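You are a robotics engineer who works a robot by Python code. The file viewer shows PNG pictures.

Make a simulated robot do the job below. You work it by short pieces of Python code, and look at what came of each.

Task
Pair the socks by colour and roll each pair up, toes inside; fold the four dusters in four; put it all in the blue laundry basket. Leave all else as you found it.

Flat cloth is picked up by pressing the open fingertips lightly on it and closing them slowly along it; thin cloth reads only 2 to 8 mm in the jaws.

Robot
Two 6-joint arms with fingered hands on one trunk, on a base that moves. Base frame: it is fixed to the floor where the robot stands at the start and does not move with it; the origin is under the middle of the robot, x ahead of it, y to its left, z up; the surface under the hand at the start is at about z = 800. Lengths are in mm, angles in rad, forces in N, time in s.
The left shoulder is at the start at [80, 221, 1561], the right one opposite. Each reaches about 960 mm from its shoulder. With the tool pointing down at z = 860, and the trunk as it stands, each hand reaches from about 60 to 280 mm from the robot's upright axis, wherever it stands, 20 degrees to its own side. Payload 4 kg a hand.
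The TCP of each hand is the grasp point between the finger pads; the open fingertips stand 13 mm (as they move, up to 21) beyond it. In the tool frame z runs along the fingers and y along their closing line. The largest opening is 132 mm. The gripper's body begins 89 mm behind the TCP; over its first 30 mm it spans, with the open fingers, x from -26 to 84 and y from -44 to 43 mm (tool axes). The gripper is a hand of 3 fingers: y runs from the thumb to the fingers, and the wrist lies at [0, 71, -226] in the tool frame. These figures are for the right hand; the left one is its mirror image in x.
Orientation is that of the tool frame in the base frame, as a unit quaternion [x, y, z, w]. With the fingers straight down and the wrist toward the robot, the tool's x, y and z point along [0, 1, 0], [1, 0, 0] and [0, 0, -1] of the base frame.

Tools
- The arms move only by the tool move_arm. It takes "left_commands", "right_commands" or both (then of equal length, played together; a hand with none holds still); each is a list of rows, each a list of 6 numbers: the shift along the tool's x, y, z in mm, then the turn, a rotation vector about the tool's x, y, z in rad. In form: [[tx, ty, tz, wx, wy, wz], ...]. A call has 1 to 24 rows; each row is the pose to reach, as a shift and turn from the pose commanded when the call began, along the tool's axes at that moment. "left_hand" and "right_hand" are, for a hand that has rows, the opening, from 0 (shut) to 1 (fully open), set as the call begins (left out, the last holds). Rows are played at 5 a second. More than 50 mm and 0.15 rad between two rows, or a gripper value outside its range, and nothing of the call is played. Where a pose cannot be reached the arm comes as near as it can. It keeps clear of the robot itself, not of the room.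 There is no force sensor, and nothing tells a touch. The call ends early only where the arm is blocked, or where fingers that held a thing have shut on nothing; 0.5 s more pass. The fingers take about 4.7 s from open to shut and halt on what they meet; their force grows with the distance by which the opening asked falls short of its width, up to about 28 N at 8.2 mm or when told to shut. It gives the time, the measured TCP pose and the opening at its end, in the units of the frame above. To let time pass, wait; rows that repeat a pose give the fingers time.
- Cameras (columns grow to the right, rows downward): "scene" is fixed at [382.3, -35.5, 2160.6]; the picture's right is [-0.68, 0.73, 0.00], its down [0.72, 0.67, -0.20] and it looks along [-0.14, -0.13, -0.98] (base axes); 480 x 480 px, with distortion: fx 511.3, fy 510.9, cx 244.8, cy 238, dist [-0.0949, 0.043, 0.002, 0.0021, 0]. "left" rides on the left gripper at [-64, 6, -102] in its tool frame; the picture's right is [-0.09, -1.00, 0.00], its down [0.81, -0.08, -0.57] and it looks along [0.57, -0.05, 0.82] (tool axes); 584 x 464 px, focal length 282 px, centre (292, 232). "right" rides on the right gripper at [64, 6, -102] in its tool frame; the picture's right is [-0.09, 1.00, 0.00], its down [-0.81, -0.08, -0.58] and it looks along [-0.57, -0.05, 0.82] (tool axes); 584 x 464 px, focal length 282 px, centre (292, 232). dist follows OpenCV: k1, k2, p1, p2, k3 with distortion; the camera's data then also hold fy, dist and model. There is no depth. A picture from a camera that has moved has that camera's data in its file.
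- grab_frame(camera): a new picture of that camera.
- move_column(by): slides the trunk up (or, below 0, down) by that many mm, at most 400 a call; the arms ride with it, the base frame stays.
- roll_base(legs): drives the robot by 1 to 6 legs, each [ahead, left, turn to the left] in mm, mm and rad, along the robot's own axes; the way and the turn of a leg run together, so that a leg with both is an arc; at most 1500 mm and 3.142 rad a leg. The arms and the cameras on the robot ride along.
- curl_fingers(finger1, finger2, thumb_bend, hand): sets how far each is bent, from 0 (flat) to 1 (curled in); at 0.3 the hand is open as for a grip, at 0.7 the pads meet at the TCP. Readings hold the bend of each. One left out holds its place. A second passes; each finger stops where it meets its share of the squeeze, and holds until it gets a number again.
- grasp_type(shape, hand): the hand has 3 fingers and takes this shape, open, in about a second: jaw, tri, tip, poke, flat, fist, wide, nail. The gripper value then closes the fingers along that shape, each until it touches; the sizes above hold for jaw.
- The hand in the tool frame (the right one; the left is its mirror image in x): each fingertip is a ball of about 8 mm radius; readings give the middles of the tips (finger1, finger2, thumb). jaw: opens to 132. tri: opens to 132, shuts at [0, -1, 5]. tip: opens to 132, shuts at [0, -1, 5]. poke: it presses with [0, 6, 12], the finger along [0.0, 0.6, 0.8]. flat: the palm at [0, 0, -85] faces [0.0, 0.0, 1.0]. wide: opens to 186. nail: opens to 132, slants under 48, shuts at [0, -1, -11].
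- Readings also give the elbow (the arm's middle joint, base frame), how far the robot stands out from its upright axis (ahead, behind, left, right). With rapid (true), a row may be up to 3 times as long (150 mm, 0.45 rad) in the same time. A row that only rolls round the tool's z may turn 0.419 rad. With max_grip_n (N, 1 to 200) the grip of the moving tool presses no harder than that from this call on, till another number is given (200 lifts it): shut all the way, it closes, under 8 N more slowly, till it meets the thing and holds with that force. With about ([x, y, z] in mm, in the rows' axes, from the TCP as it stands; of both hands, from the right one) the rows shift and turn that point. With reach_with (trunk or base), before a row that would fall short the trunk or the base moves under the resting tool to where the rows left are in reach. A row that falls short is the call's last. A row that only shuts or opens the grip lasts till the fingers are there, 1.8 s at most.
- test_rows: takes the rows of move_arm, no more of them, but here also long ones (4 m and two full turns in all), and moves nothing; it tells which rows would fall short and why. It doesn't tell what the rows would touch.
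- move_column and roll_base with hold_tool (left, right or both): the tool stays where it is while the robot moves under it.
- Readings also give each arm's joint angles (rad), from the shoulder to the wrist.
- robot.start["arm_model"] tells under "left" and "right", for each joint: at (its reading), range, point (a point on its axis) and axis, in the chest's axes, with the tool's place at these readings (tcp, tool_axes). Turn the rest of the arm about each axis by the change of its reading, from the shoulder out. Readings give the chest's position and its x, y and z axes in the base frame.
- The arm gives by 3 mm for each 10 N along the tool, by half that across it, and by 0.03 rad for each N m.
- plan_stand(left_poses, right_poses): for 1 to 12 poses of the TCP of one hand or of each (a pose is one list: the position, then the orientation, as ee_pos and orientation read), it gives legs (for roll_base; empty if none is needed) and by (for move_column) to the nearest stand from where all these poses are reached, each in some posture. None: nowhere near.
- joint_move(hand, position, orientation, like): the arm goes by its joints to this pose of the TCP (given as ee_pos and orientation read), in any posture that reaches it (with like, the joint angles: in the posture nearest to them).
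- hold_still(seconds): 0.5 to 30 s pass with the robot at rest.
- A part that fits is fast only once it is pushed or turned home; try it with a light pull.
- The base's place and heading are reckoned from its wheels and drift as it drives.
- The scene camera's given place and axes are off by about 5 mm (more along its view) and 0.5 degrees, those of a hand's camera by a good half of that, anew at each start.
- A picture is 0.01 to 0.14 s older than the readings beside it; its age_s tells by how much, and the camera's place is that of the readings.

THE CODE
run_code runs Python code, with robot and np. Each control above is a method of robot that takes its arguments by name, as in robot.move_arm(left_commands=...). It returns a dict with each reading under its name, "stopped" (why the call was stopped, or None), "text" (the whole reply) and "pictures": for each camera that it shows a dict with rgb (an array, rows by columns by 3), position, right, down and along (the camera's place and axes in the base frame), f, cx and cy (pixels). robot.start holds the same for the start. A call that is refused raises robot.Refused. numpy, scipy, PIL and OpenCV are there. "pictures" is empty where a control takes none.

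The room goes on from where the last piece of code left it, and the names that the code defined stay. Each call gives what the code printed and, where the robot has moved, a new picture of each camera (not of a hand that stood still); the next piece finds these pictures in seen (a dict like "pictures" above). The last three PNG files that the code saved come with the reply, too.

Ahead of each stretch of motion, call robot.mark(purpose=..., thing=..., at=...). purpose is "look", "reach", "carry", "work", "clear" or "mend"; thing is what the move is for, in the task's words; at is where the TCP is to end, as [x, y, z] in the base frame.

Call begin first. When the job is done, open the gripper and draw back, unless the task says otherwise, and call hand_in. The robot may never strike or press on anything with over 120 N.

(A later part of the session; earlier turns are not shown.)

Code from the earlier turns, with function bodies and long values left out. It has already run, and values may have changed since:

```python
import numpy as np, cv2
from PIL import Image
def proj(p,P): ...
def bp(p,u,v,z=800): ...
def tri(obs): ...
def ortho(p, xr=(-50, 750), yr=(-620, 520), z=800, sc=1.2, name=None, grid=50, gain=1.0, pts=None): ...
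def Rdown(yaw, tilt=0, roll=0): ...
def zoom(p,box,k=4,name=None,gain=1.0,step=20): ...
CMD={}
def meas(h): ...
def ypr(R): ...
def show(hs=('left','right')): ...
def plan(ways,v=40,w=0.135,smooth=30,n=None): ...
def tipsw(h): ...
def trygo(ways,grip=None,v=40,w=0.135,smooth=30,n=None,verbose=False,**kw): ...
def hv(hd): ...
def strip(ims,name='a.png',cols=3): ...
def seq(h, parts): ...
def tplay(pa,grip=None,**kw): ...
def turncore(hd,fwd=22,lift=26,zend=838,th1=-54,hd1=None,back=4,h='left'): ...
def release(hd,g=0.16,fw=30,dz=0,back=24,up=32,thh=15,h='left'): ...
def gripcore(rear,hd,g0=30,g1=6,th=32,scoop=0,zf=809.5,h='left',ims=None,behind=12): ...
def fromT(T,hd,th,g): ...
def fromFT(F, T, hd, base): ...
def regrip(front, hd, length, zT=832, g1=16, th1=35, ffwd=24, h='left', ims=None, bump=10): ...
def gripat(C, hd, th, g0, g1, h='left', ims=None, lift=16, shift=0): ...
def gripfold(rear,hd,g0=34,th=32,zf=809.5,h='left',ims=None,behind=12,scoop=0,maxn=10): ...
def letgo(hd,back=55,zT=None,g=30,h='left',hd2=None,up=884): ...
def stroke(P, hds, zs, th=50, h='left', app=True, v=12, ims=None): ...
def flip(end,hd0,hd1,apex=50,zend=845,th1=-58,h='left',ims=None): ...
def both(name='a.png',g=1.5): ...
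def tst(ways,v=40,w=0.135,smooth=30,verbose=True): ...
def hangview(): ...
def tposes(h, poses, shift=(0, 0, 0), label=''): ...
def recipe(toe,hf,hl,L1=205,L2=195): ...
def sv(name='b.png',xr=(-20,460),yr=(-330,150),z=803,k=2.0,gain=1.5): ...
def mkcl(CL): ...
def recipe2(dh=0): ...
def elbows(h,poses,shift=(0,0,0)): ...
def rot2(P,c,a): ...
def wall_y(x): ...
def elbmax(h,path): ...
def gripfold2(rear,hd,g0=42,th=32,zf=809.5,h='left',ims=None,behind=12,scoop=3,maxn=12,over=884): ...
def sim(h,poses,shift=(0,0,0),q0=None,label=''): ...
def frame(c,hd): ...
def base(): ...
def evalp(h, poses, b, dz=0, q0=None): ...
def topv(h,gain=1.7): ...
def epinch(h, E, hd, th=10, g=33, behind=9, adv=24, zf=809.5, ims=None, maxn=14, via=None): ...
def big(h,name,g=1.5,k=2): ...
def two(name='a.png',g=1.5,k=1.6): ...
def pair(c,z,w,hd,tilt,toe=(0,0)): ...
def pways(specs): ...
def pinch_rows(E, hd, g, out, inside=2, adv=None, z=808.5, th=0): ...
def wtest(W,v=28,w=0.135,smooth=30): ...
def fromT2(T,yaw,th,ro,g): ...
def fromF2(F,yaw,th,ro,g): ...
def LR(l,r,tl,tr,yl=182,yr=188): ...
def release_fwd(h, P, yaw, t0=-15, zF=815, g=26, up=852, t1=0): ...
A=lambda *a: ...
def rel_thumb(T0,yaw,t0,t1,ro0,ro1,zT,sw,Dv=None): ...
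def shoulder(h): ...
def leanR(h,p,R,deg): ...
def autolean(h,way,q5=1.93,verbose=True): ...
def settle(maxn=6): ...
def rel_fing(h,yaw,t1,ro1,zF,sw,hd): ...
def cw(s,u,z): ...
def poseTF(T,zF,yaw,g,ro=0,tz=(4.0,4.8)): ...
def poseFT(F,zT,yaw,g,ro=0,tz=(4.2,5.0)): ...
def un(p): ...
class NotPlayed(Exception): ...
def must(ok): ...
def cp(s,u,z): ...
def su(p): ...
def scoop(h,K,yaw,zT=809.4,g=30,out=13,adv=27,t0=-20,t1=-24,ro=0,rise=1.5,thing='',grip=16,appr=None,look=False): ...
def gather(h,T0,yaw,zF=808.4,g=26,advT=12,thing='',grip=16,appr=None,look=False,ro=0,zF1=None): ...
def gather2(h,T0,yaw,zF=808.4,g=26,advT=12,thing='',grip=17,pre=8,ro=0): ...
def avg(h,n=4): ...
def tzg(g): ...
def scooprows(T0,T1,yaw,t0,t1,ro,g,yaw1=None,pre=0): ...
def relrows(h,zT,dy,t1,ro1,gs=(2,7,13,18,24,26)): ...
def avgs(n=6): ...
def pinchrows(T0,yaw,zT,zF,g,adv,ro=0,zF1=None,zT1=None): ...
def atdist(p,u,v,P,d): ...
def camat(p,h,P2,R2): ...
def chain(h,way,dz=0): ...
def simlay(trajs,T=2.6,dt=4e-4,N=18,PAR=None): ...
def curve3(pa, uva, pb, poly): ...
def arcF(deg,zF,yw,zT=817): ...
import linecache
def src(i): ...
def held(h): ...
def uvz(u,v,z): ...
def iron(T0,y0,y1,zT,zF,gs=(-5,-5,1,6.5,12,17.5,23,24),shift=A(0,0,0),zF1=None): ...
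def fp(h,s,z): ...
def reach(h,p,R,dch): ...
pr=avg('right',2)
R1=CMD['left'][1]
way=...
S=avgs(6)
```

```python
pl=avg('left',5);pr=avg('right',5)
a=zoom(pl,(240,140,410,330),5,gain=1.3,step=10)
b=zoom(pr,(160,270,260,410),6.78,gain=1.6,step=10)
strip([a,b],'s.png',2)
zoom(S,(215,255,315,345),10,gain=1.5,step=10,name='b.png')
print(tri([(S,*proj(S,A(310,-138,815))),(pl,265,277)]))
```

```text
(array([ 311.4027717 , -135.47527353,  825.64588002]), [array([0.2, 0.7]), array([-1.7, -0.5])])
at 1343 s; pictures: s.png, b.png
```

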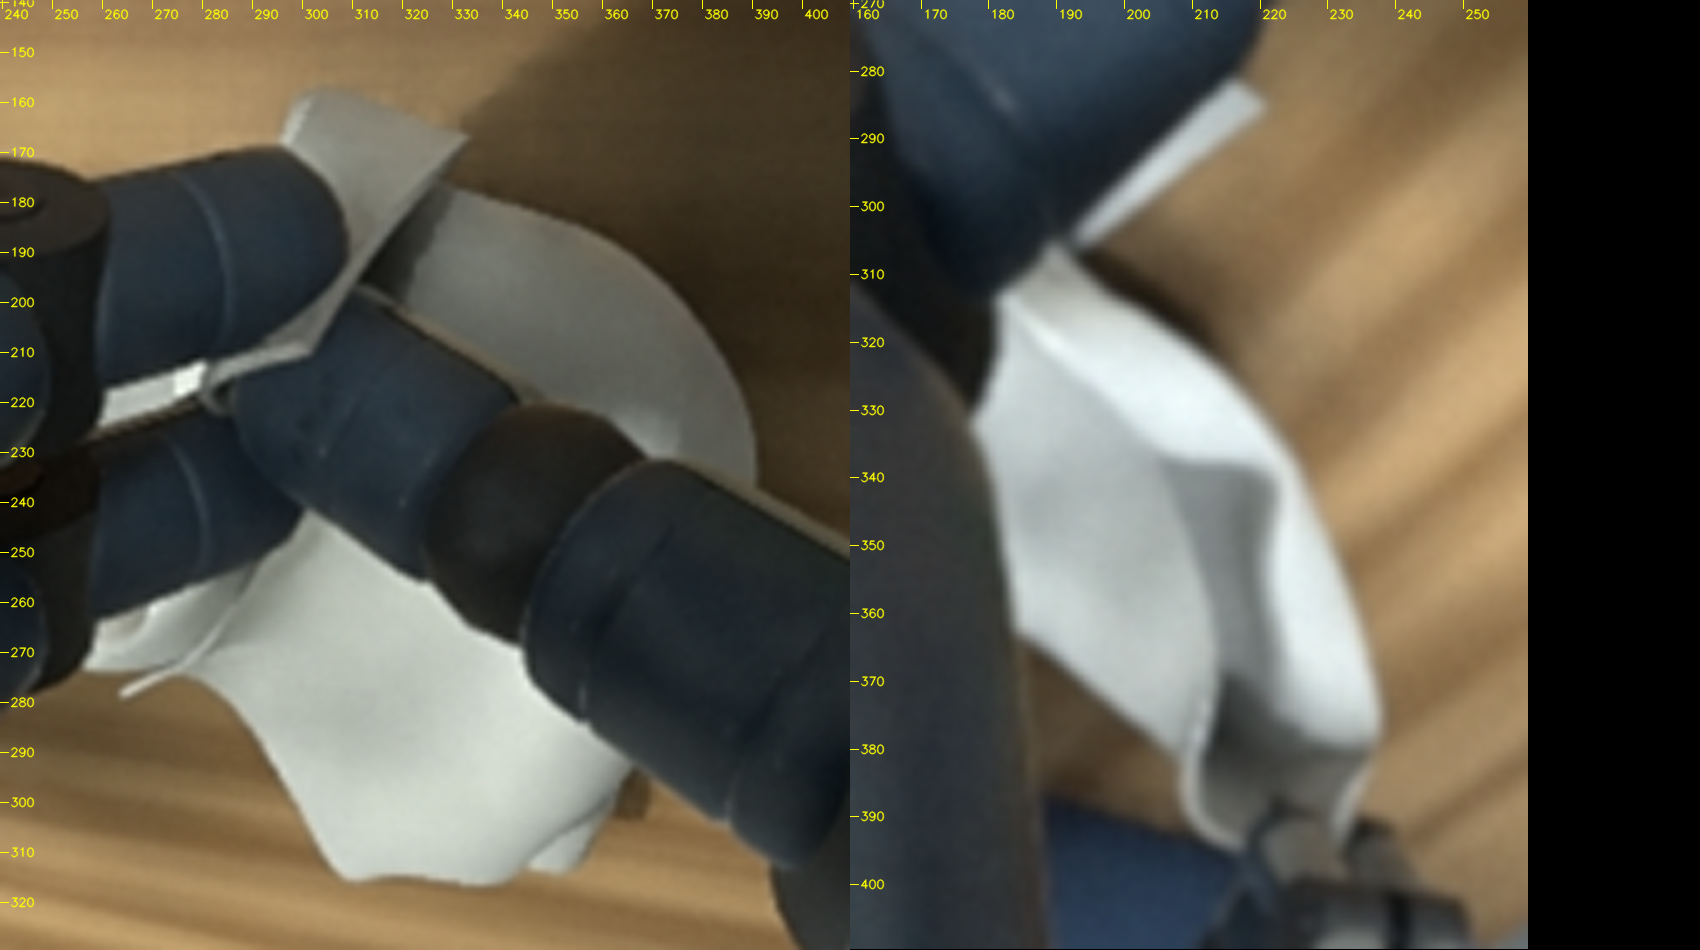

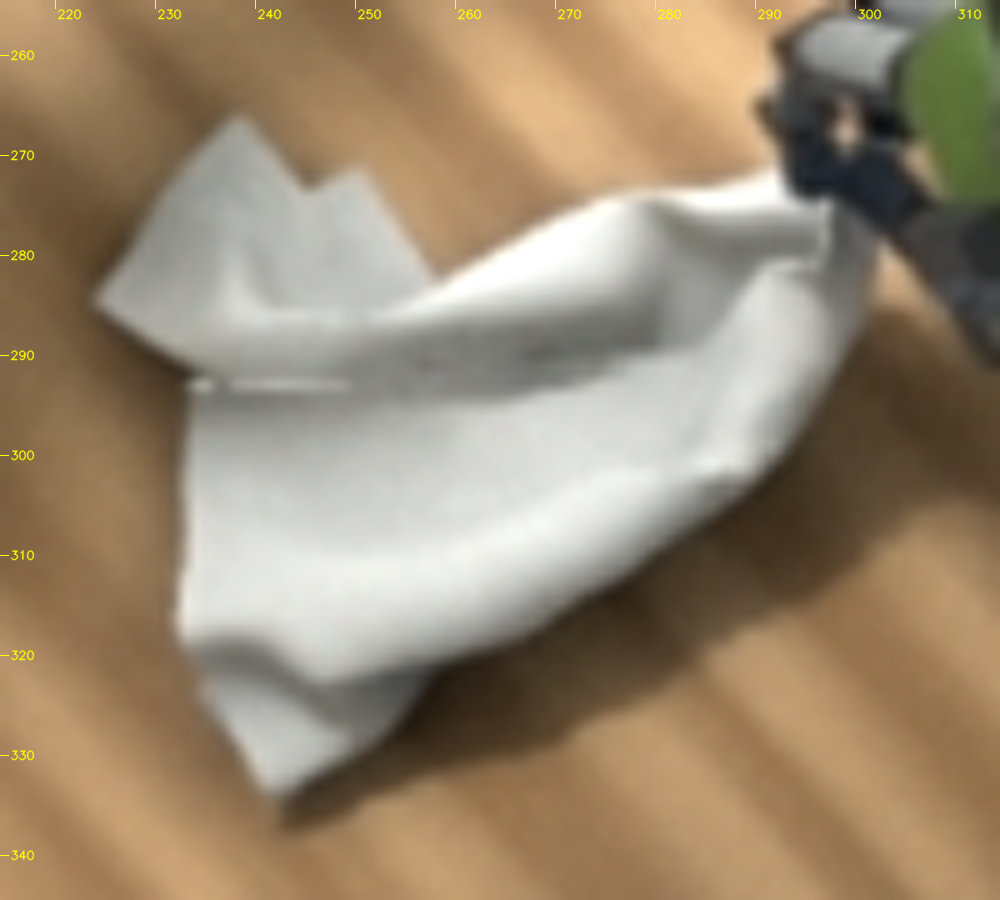

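```python
way=[(A(305,-270,945),Rdown(223,0,0)),(A(315,-175,900),Rdown(226,0,0)),(A(312,-138,868),Rdown(227,0,0))]
robot.mark(purpose='reach',thing='white duster: second corner',at=way[-1][0].tolist())
if wtest({'right':way},v=36):
    must(trygo({'right':way},grip={'right':36/132},v=36));show()
    pr=avg('right',3);pl=avg('left',3)
    strip([zoom(pr,(130,100,450,400),3,gain=1.4,step=20),zoom(pl,(220,200,380,350),6,gain=1.3,step=20)],'s.png',2)
```

```text
right n 9 err 0.0@7 margin 0.21 dq 0.10 step 34 0.018 zmin 868 wrist xmax 265 ymax -190 zmin 1094 qend [-0.54, 0.12, 1.5, 0.22, -0.96, 2.79]
    ['every row is in reach'] 
t 1345.3 stopped None chest [-177.4, -188.1, 1481.0]
left [164.2 -46.8 898.7] [-108.5  -14.8   12.4] cmd [165. -50. 900.] gap 4.8 q [-0.34, -0.43, 2.13, -0.45, -1.53, -1.47] tips [[-11.4, 5.3, 2.9], [11.6, 5.3, 3.4], [0.2, -4.4, 0.4]]
right [ 312.4 -138.   868.4] [-1.328e+02 -2.000e-01  1.000e-01] cmd [ 312. -138.  868.] gap 37.0 q [-0.55, 0.12, 1.51, 0.22, -0.96, 2.8] tips [[12.0, 25.7, 5.1], [-12.4, 25.0, 5.5], [-0.7, -27.9, 3.6]]
at 1345 s; pictures: scene, right, s.png
```

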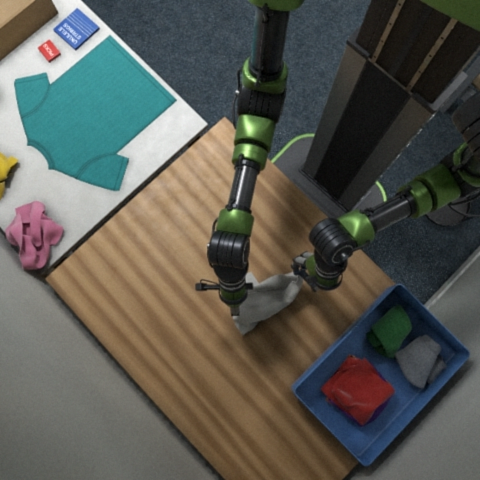

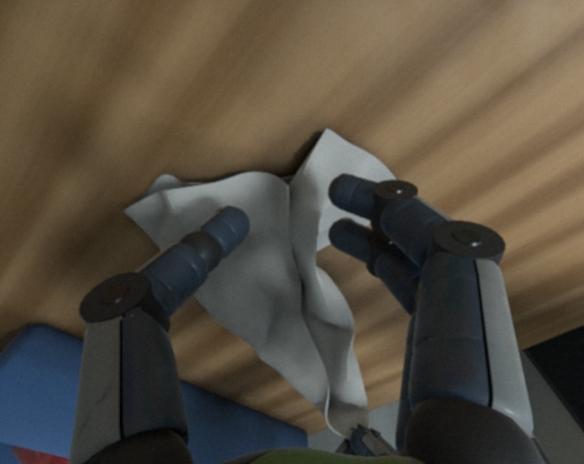

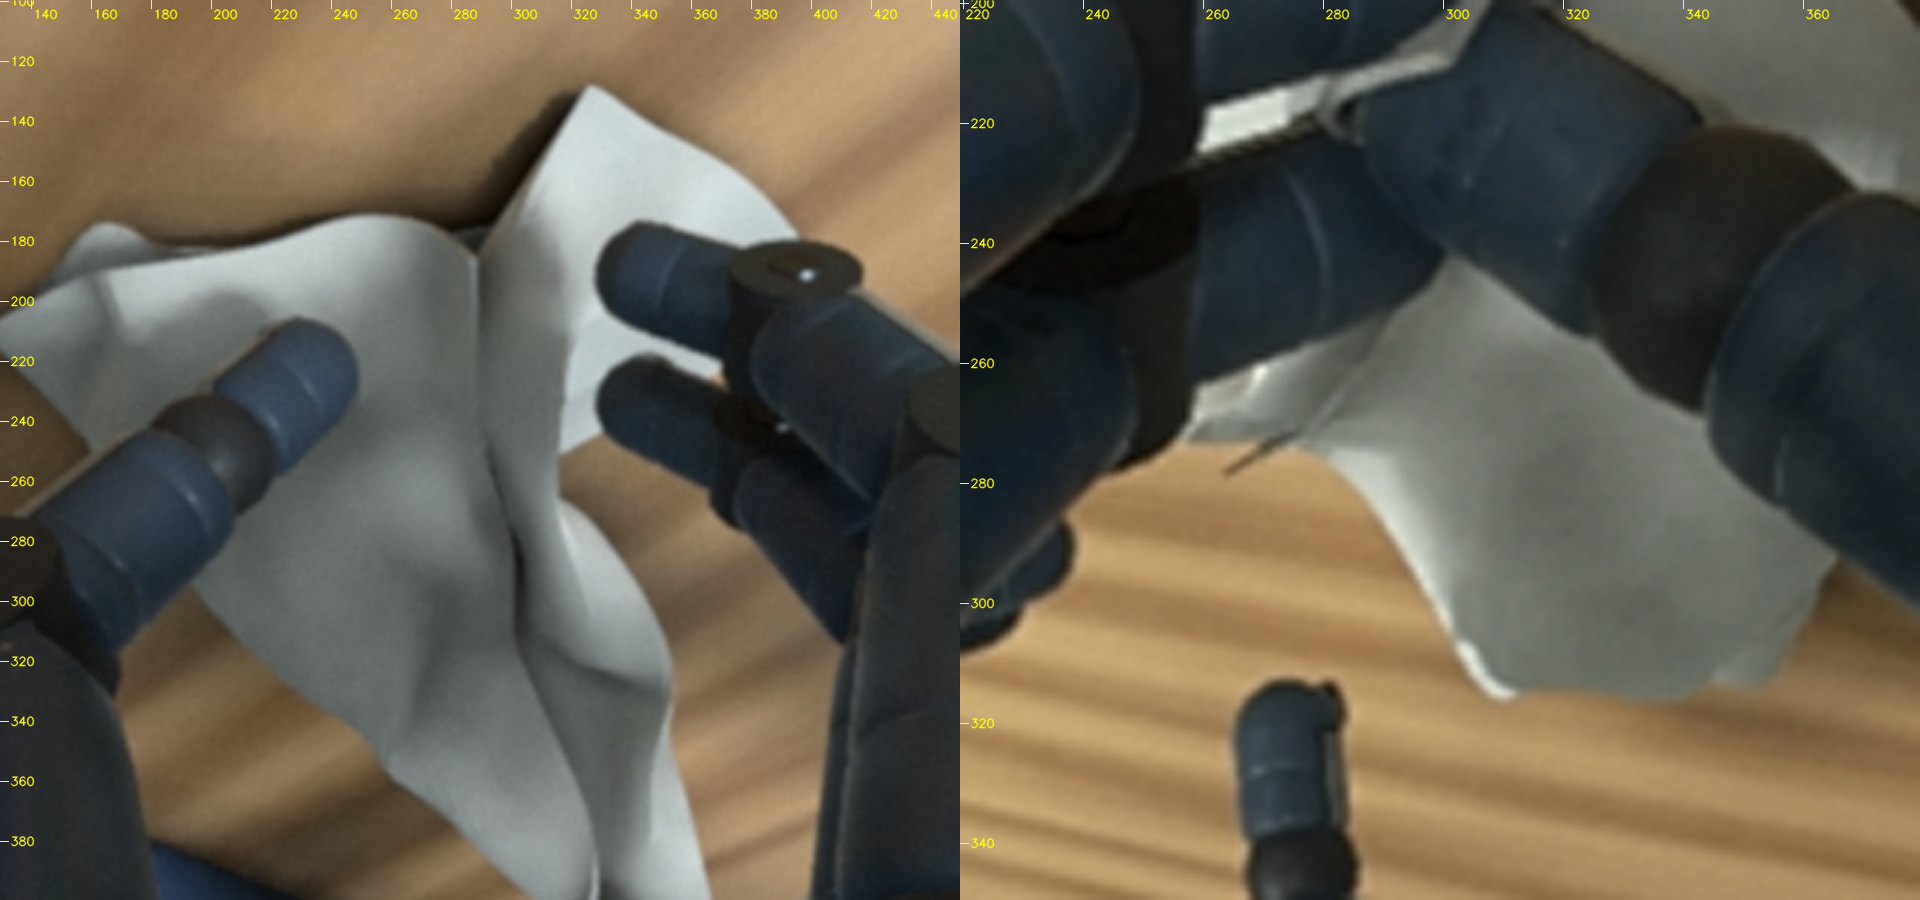

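```python
pr=avg('right',6);pl=avg('left',6)
print(proj(pr,A(311.4,-135.5,825.6)))
for uv in [(288,186),(288,200),(289,215)]:
    print(uv,tri([(pr,*uv),(pl,263.5,278.5)]), tri([(pr,*uv),(pl,263.5,278.5),(S,*proj(S,A(310,-138,815)))]))
print('tipR',tri([(pr,326,128),(S,*proj(S,A(311,-172,815)))]))
print('hump',tri([(pr,255,171),(S,*proj(S,A(330,-120,815)))]))
im=zoom(pr,(230,140,370,330),5,gain=1.0,step=10).astype(float)
im=np.clip((im-40)*2.0,0,255).astype(np.uint8)
Image.fromarray(im).save('s.png')
for z in (830,825,820,815,810,805,801): print(z,np.round(proj(pr,A(311.4,-135.5,z))),np.round(proj(pl,A(311.4,-135.5,z))))
```

```text
[287.6031577  183.03793299]
(288, 186) (array([ 311.17024354, -134.48185481,  827.9431849 ]), [array([-1.3,  0.4]), array([-0.6, -0.4])]) (array([ 311.10930045, -135.39871733,  828.18183956]), [array([-0.2, -0.5]), array([-1.5, -0.3]), array([0.3, 0.5])])
(288, 200) (array([ 306.24096434, -130.43350901,  831.91504746]), [array([ 0.5, -0.1]), array([0.3, 0.2])]) (array([ 308.70166813, -133.15696866,  832.07733902]), [array([ 0.4, -5.9]), array([-1.5,  1.5]), array([1.6, 0.3])])
(289, 215) (array([ 300.67723508, -126.23638684,  836.25358088]), [array([ 1.9, -0.5]), array([1. , 0.6])]) (array([ 306.05641906, -130.95705617,  836.47168326]), [array([  0.3, -11.5]), array([-1.8,  3.6]), array([2.8, 0. ])])
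tipR (array([ 312.33768019, -170.71451078,  814.08346765]), [array([ 3.6, -0.1]), array([0. , 0.7])])
hump (array([ 327.87652568, -121.08935828,  807.09347087]), [array([-2.9, -1.3]), array([ 0.3, -0.7])])
830 [288. 187.] [261. 280.]
825 [288. 183.] [263. 276.]
820 [288. 179.] [265. 272.]
815 [288. 175.] [266. 269.]
810 [288. 172.] [268. 265.]
805 [288. 169.] [269. 262.]
801 [288. 166.] [270. 259.]
at 1345 s; pictures: s.png
```

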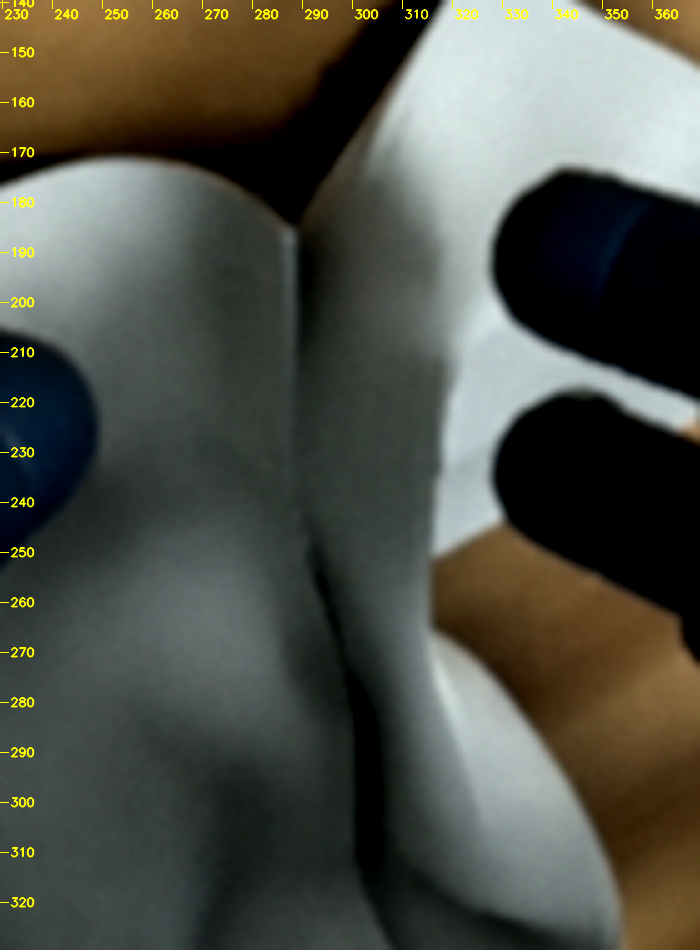

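```python
def epi(pa_,uv,pb_,zs):
    return [np.round(proj(pb_,bp(pa_,*uv,z)),1).tolist() for z in zs]
zs=(805,815,825,835,845)
for uv in [(288,200),(288,215),(289,235),(291,252),(299,275),(316,215),(315,262),(305,180)]:
    print(uv,epi(pr,uv,pl,zs),'|',[np.round(bp(pr,*uv,z)[:2]).tolist() for z in (815,830)])
im=zoom(pl,(245,235,315,295),14,gain=1.0,step=5).astype(float)
im=np.clip((im-30)*1.7,0,255).astype(np.uint8)
cols=[(255,0,0),(0,255,0),(0,128,255),(255,0,255),(0,255,255)]
for c,uv in zip(cols,[(288,200),(288,215),(289,235),(291,252),(316,215)]):
    for z,(u,v) in zip(zs,epi(pr,uv,pl,zs)):
        cv2.circle(im,(int((u-245+.5)*14),int((v-235+.5)*14)),3,c,-1);cv2.putText(im,str(z),(int((u-245+.5)*14)+4,int((v-235+.5)*14)),0,0.35,c,1)
Image.fromarray(im).save('s.png')
```

```text
(288, 200) [[279.7, 253.7], [273.9, 262.8], [268.1, 272.2], [262.1, 281.7], [256.1, 291.5]] | [[300.0, -123.0], [306.0, -129.0]]
(288, 215) [[285.7, 249.2], [279.5, 258.8], [273.2, 268.6], [266.8, 278.6], [260.3, 288.7]] | [[293.0, -115.0], [299.0, -122.0]]
(289, 235) [[294.5, 241.7], [287.5, 252.2], [280.5, 262.7], [273.4, 273.5], [266.2, 284.3]] | [[282.0, -104.0], [289.0, -112.0]]
(291, 252) [[302.6, 233.7], [295.0, 245.0], [287.2, 256.4], [279.4, 267.9], [271.6, 279.5]] | [[271.0, -93.0], [279.0, -102.0]]
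(299, 275) [[312.7, 217.4], [303.9, 230.5], [295.0, 243.6], [286.2, 256.7], [277.5, 269.7]] | [[252.0, -81.0], [262.0, -91.0]]
(316, 215) [[270.5, 238.7], [265.1, 249.0], [259.5, 259.6], [253.8, 270.3], [248.1, 281.1]] | [[280.0, -127.0], [287.0, -133.0]]
(315, 262) [[293.0, 217.1], [285.6, 229.9], [278.1, 242.7], [270.7, 255.6], [263.2, 268.5]] | [[252.0, -98.0], [262.0, -107.0]]
(305, 180) [[264.7, 253.5], [259.8, 262.5], [254.9, 271.7], [249.8, 281.0], [244.6, 290.6]] | [[302.0, -140.0], [307.0, -145.0]]
at 1345 s; pictures: s.png
```

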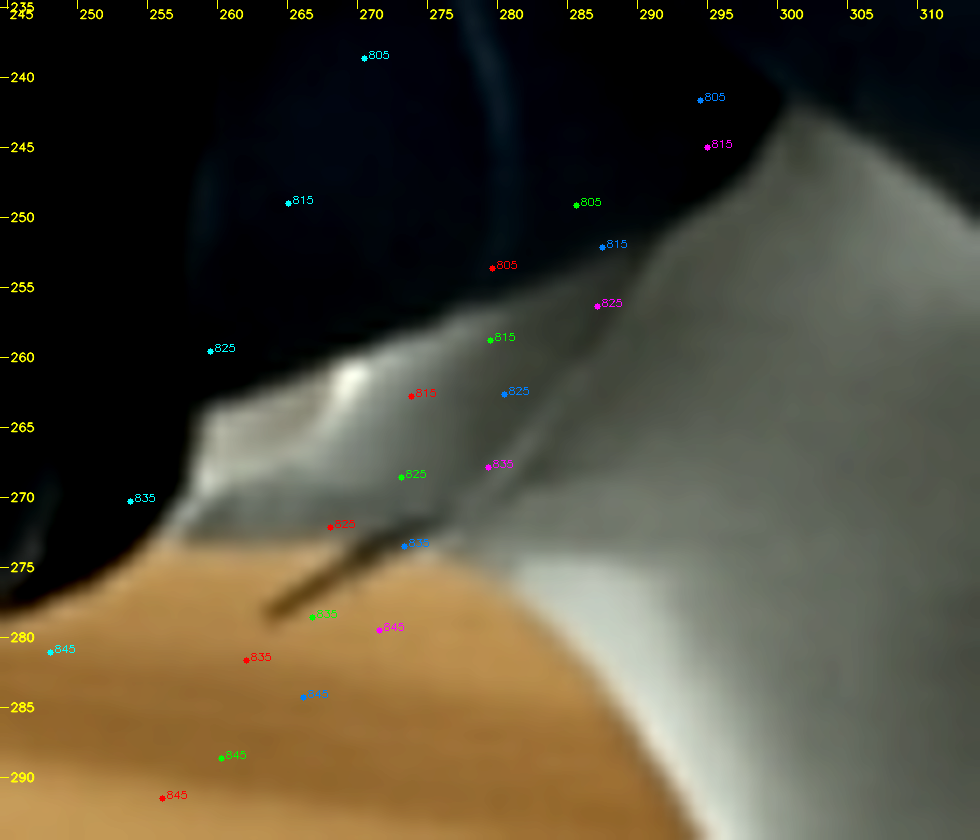

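```python
yw=226;Y=hv(yw)
Pf=A(300.5,-124.0,0)
F=Pf+Y*11.5;F[2]=818.0
g=18
p1,R1=poseFT(F,819.0,yw,g)
print(np.round(p1,1),ypr(R1))
rows=[(CMD['right'][0]*0.5+p1*0.5+A(0,0,12),R1),(p1+A(0,0,27),R1),(p1+A(0,0,18),R1),(p1+A(0,0,8),R1),(p1,R1)]
robot.mark(purpose='reach',thing='white duster: second corner',at=p1.tolist())
must(tplay({'right':rows},grip={'right':g/132}));show(('right',))
print(np.round(tipsw('right'),1))
pr=avg('right',3);pl=avg('left',3)
strip([zoom(pr,(190,130,410,330),4.5,gain=1.6,step=20),zoom(pl,(230,210,330,310),9,gain=1.5,step=20)],'s.png',2)
```

```text
[ 304.3 -120.1  823.1] [-134.     0.3    0. ]
t 1347.8 stopped None chest [-177.5, -188.1, 1481.0]
right [ 305.3 -119.7  824. ] [-1.338e+02  1.000e-01  1.000e-01] cmd [ 304.3 -120.1  823.1] gap 16.2 q [-0.6, 0.14, 1.35, 0.19, -0.81, 2.84] tips [[11.9, 16.4, 5.0], [-11.8, 17.1, 6.2], [0.2, -18.1, 4.3]]
[[ 302.6 -139.8  819. ]
 [ 285.  -123.9  817.7]
 [ 318.  -106.8  819.7]]
at 1348 s; pictures: scene, right, s.png
```

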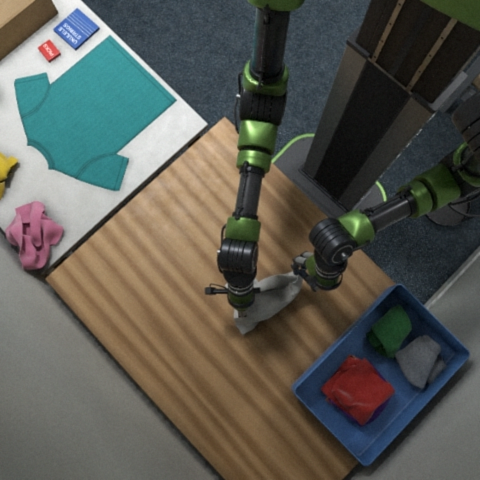

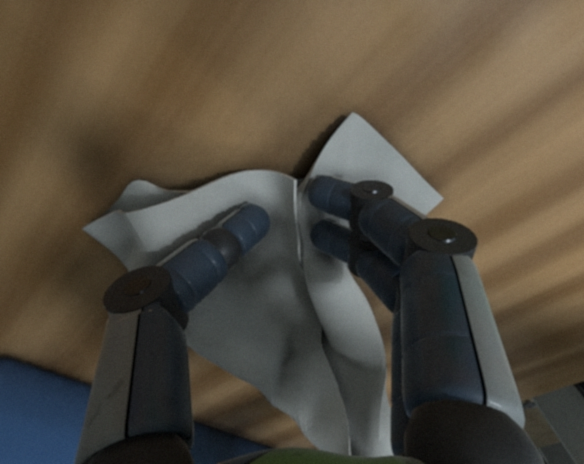

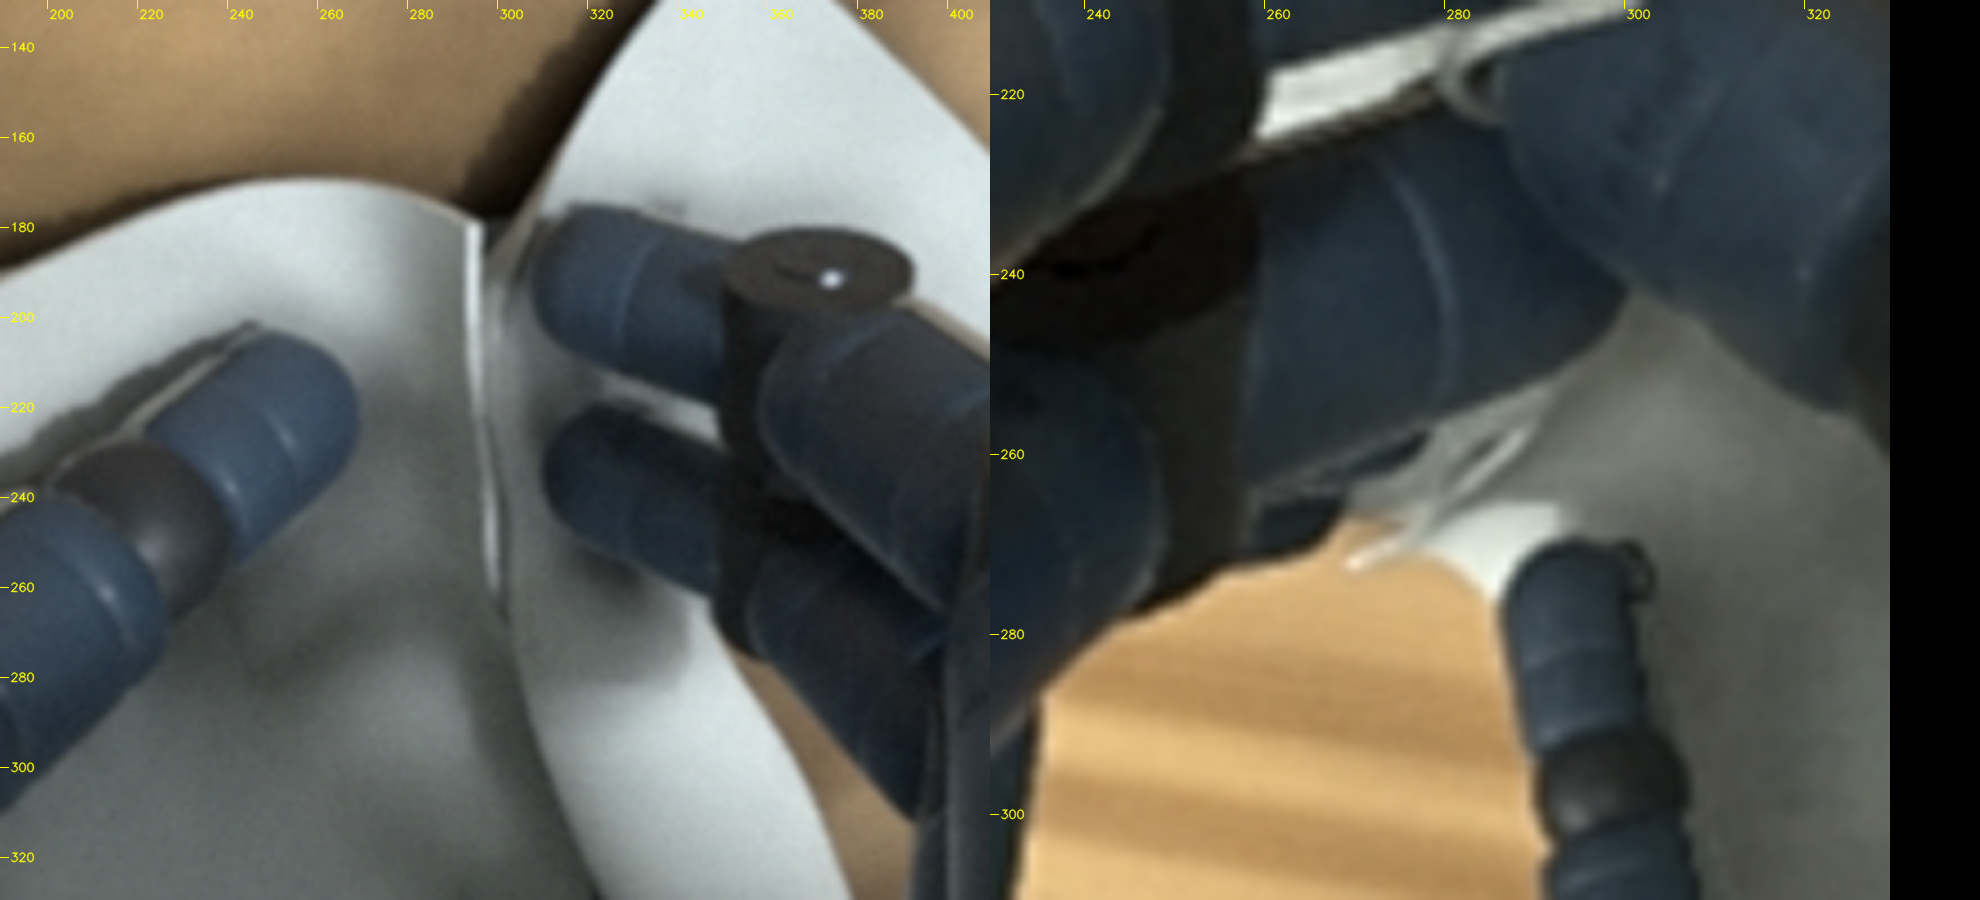

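```python
C_,res=tri([(pr,295,179.5),(pl,269.5,272.5)]);print(C_,res)
P,R=meas('right');print(R.T@(C_-P))
for uv in [(295,200),(296,220),(298,245),(299,260)]:
    print(uv,epi(pr,uv,pl,(815,820,825,830,835)),[np.round(R.T@(bp(pr,*uv,z)-P)).tolist() for z in (820,825,830)])
```

```text
[ 314.11129669 -132.50704246  817.14015046] [array([-2.3,  0.7]), array([-0.8, -0.4])]
[15.21602078  3.16430428  6.86853054]
(295, 200) [[273.7, 266.5], [270.9, 271.1], [268.0, 275.8], [265.2, 280.5], [262.2, 285.3]] [[7.0, 3.0, 4.0], [10.0, 4.0, -1.0], [13.0, 4.0, -6.0]]
(296, 220) [[278.6, 262.5], [275.5, 267.5], [272.4, 272.4], [269.3, 277.4], [266.1, 282.4]] [[-3.0, 3.0, 4.0], [0.0, 3.0, -1.0], [4.0, 3.0, -6.0]]
(298, 245) [[285.7, 256.4], [282.2, 261.8], [278.6, 267.2], [275.1, 272.5], [271.5, 278.0]] [[-17.0, 3.0, 4.0], [-13.0, 3.0, -1.0], [-9.0, 3.0, -6.0]]
(299, 260) [[290.7, 252.2], [286.9, 257.8], [283.1, 263.5], [279.2, 269.2], [275.4, 274.9]] [[-26.0, 2.0, 4.0], [-22.0, 3.0, -1.0], [-18.0, 3.0, -6.0]]
at 1348 s; pictures: none, as the robot has not moved
```

```python
F2=F.copy();F2[2]=812.8;F2[:2]+=(-Rdown(yw)[:,0]*1.5)[:2]
robot.mark(purpose='reach',thing='white duster: second corner',at=[299,-125,818])
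rows=[poseFT(F2+A(0,0,1),815.0,yw,17),poseFT(F2,813.6,yw,17)]
must(tplay({'right':rows}))
rows=[poseFT(F2-Y*(0.6*i),813.6+0.1*i,yw,gg) for i,gg in enumerate((11.5,6,0.5,-2,-2))]
must(tplay({'right':rows},grip={'right':0},max_grip_n=18));show(('right',));print(held('right'))
print(np.round(tipsw('right'),1))
pr=avg('right',3);pl=avg('left',3)
strip([zoom(pr,(190,130,410,330),4.5,gain=1.6,step=20),zoom(pl,(230,210,330,310),9,gain=1.5,step=20)],'s.png',2)
```

```text
t 1350.2 stopped None chest [-177.7, -188.1, 1481.0]
right [ 298.2 -123.7  819.8] [-133.8    1.7    0. ] cmd [ 297.9 -124.6  818. ] gap 0.0 q [-0.6, 0.1, 1.38, 0.2, -0.78, 2.83] tips [[12.2, 6.1, 4.8], [-11.8, 3.1, 5.5], [0.8, -7.6, 4.5]]
12.2
[[ 302.9 -136.4  814.8]
 [ 287.7 -117.7  814.2]
 [ 304.1 -118.7  815.5]]
at 1350 s; pictures: scene, right, s.png
```

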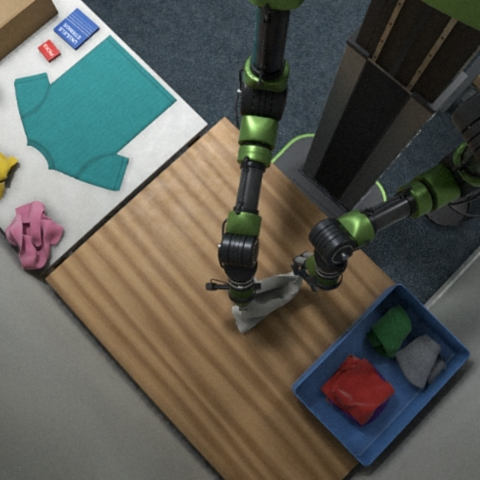

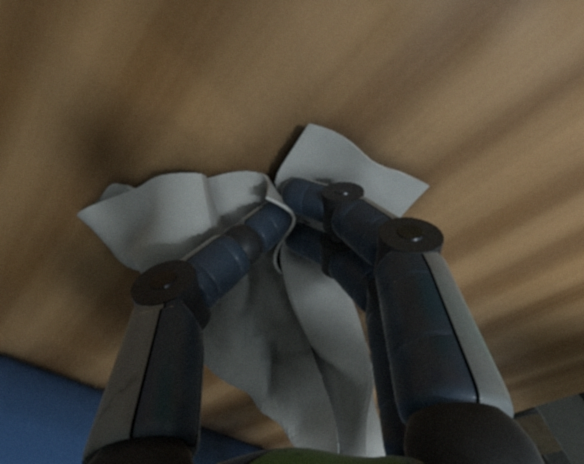

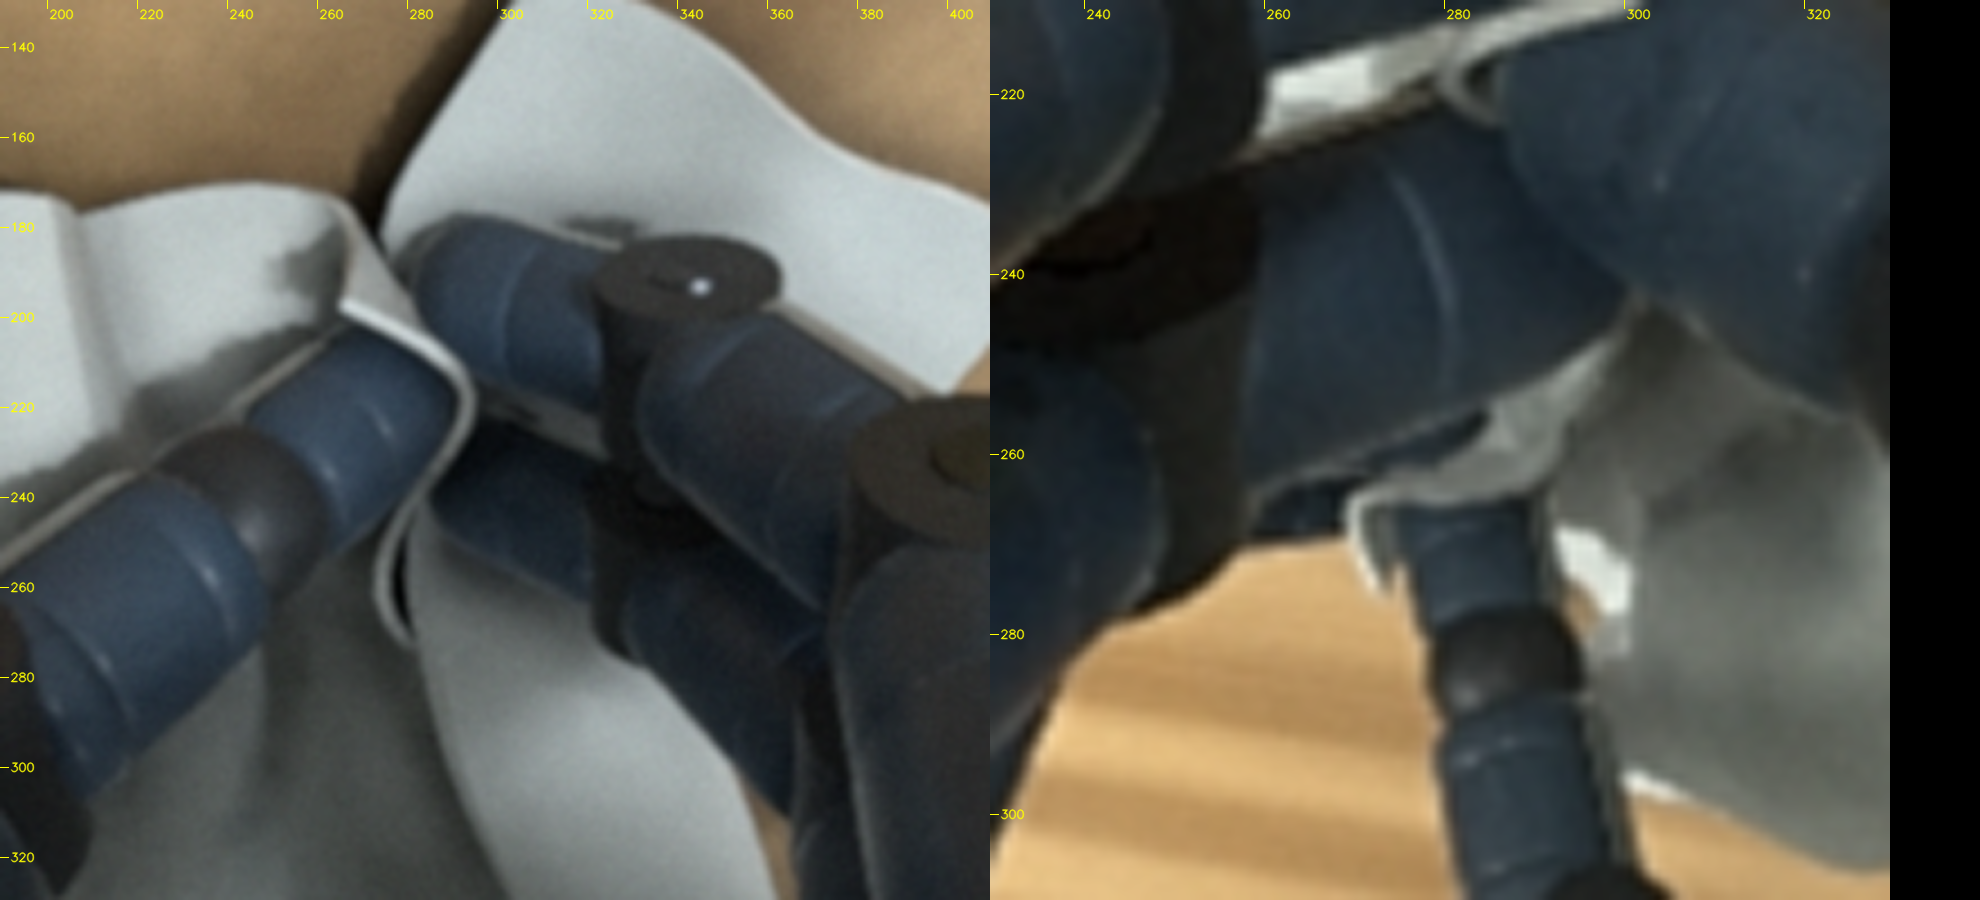

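```python
WL=[(A(172,-52,918),Rdown(244,-14,11)),(A(198,-78,972),Rdown(215,-10,8)),(A(225,-110,1030),Rdown(192,-7,5)),(A(235,-122,1062),Rdown(184,-6,4))]
WR=[(A(296,-140,856),Rdown(225,1,0)),(A(276,-212,945),Rdown(218,0,-1)),(A(246,-280,1022),Rdown(211,-2,-2)),(A(235,-305,1062),Rdown(208,-3,-2))]
pa=plan({'left':WL,'right':WR},v=24)
print([int(np.linalg.norm(a[0]-b[0])) for a,b in zip(pa['left'],pa['right'])])
robot.mark(purpose='work',thing='white duster: hang it by two corners',at=[235,-305,1062])
if wtest({'left':WL,'right':WR},v=24):
    must(trygo({'left':WL,'right':WR},v=24));settle();show();print(held('left'),held('right'))
    two('g.png',1.5,1.6);ortho(avgs(3),xr=(80,420),yr=(-400,-20),z=1000,sc=2.5,grid=20,gain=1.3,name='b.png')
```

```text
[169, 164, 160, 157, 156, 156, 158, 159, 161, 164, 169, 174, 180, 183]
left n 14 err 0.3@0 margin 0.29 dq 0.11 step 17 0.098 zmin 907 wrist xmax 187 ymax -46 zmin 1139 qend [-0.46, -0.01, 2.27, -0.24, -1.7, -2.68]
right n 14 err 0.2@0 margin 0.03 dq 0.09 step 24 0.029 zmin 831 wrist xmax 244 ymax -184 zmin 1055 qend [-0.24, -0.08, 2.33, 0.18, -1.63, 2.97]
    ['every row is in reach'] (278, array([-202.,   71., 1120.]))
settle 4 0
t 1353.8 stopped None chest [-177.3, -189.1, 1481.0]
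left [ 232.7 -120.6 1061.6] [-176.3   -5.8    4. ] cmd [ 235. -122. 1062.] gap 4.8 q [-0.46, -0.04, 2.3, -0.24, -1.7, -2.69] tips [[-12.1, 4.4, 3.1], [12.2, 5.8, 3.3], [0.2, -4.4, 0.4]]
right [ 235.7 -305.6 1063.3] [-151.9   -2.9   -1.9] cmd [ 235. -305. 1062.] gap 0.0 q [-0.25, -0.09, 2.35, 0.17, -1.63, 2.97] tips [[11.8, 5.4, 5.2], [-11.8, 3.1, 5.5], [-0.4, -7.3, 5.2]]
9.5 11.55
at 1354 s; pictures: scene, right, left, g.png, b.png
```

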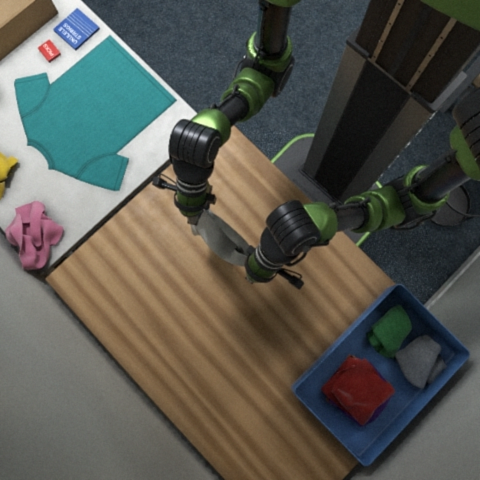

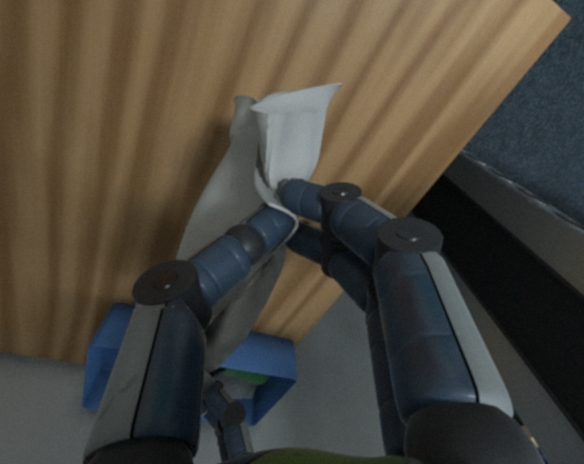

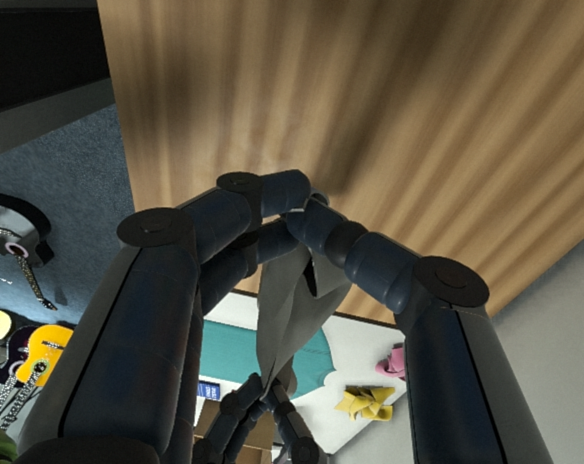

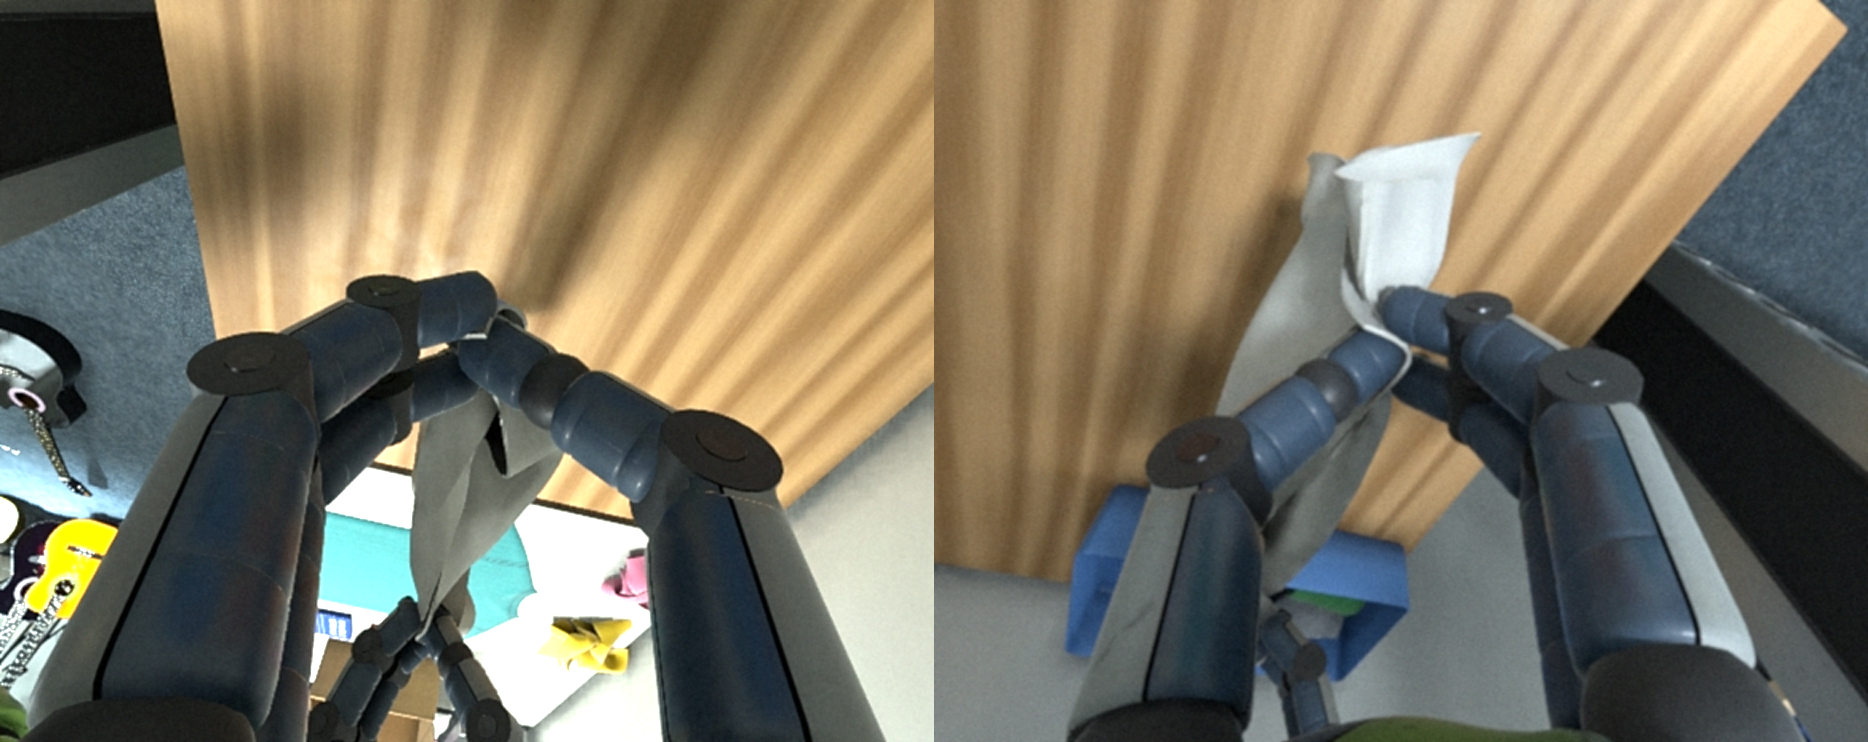

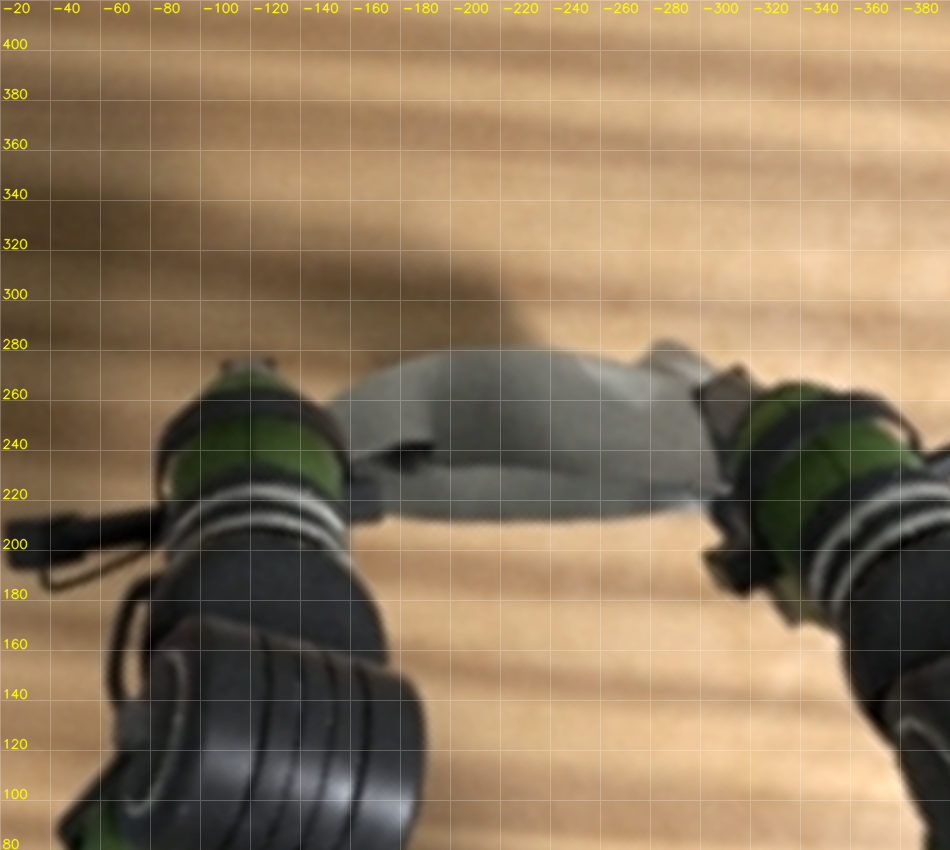

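```python
pr=avg('right',6);pl=avg('left',6)
a=zoom(pr,(190,70,370,330),4,gain=1.5,step=20);b=zoom(pl,(225,170,365,420),4.16,gain=1.9,step=20)
strip([a,b],'s.png',2)
```

```text
at 1354 s; pictures: s.png
```

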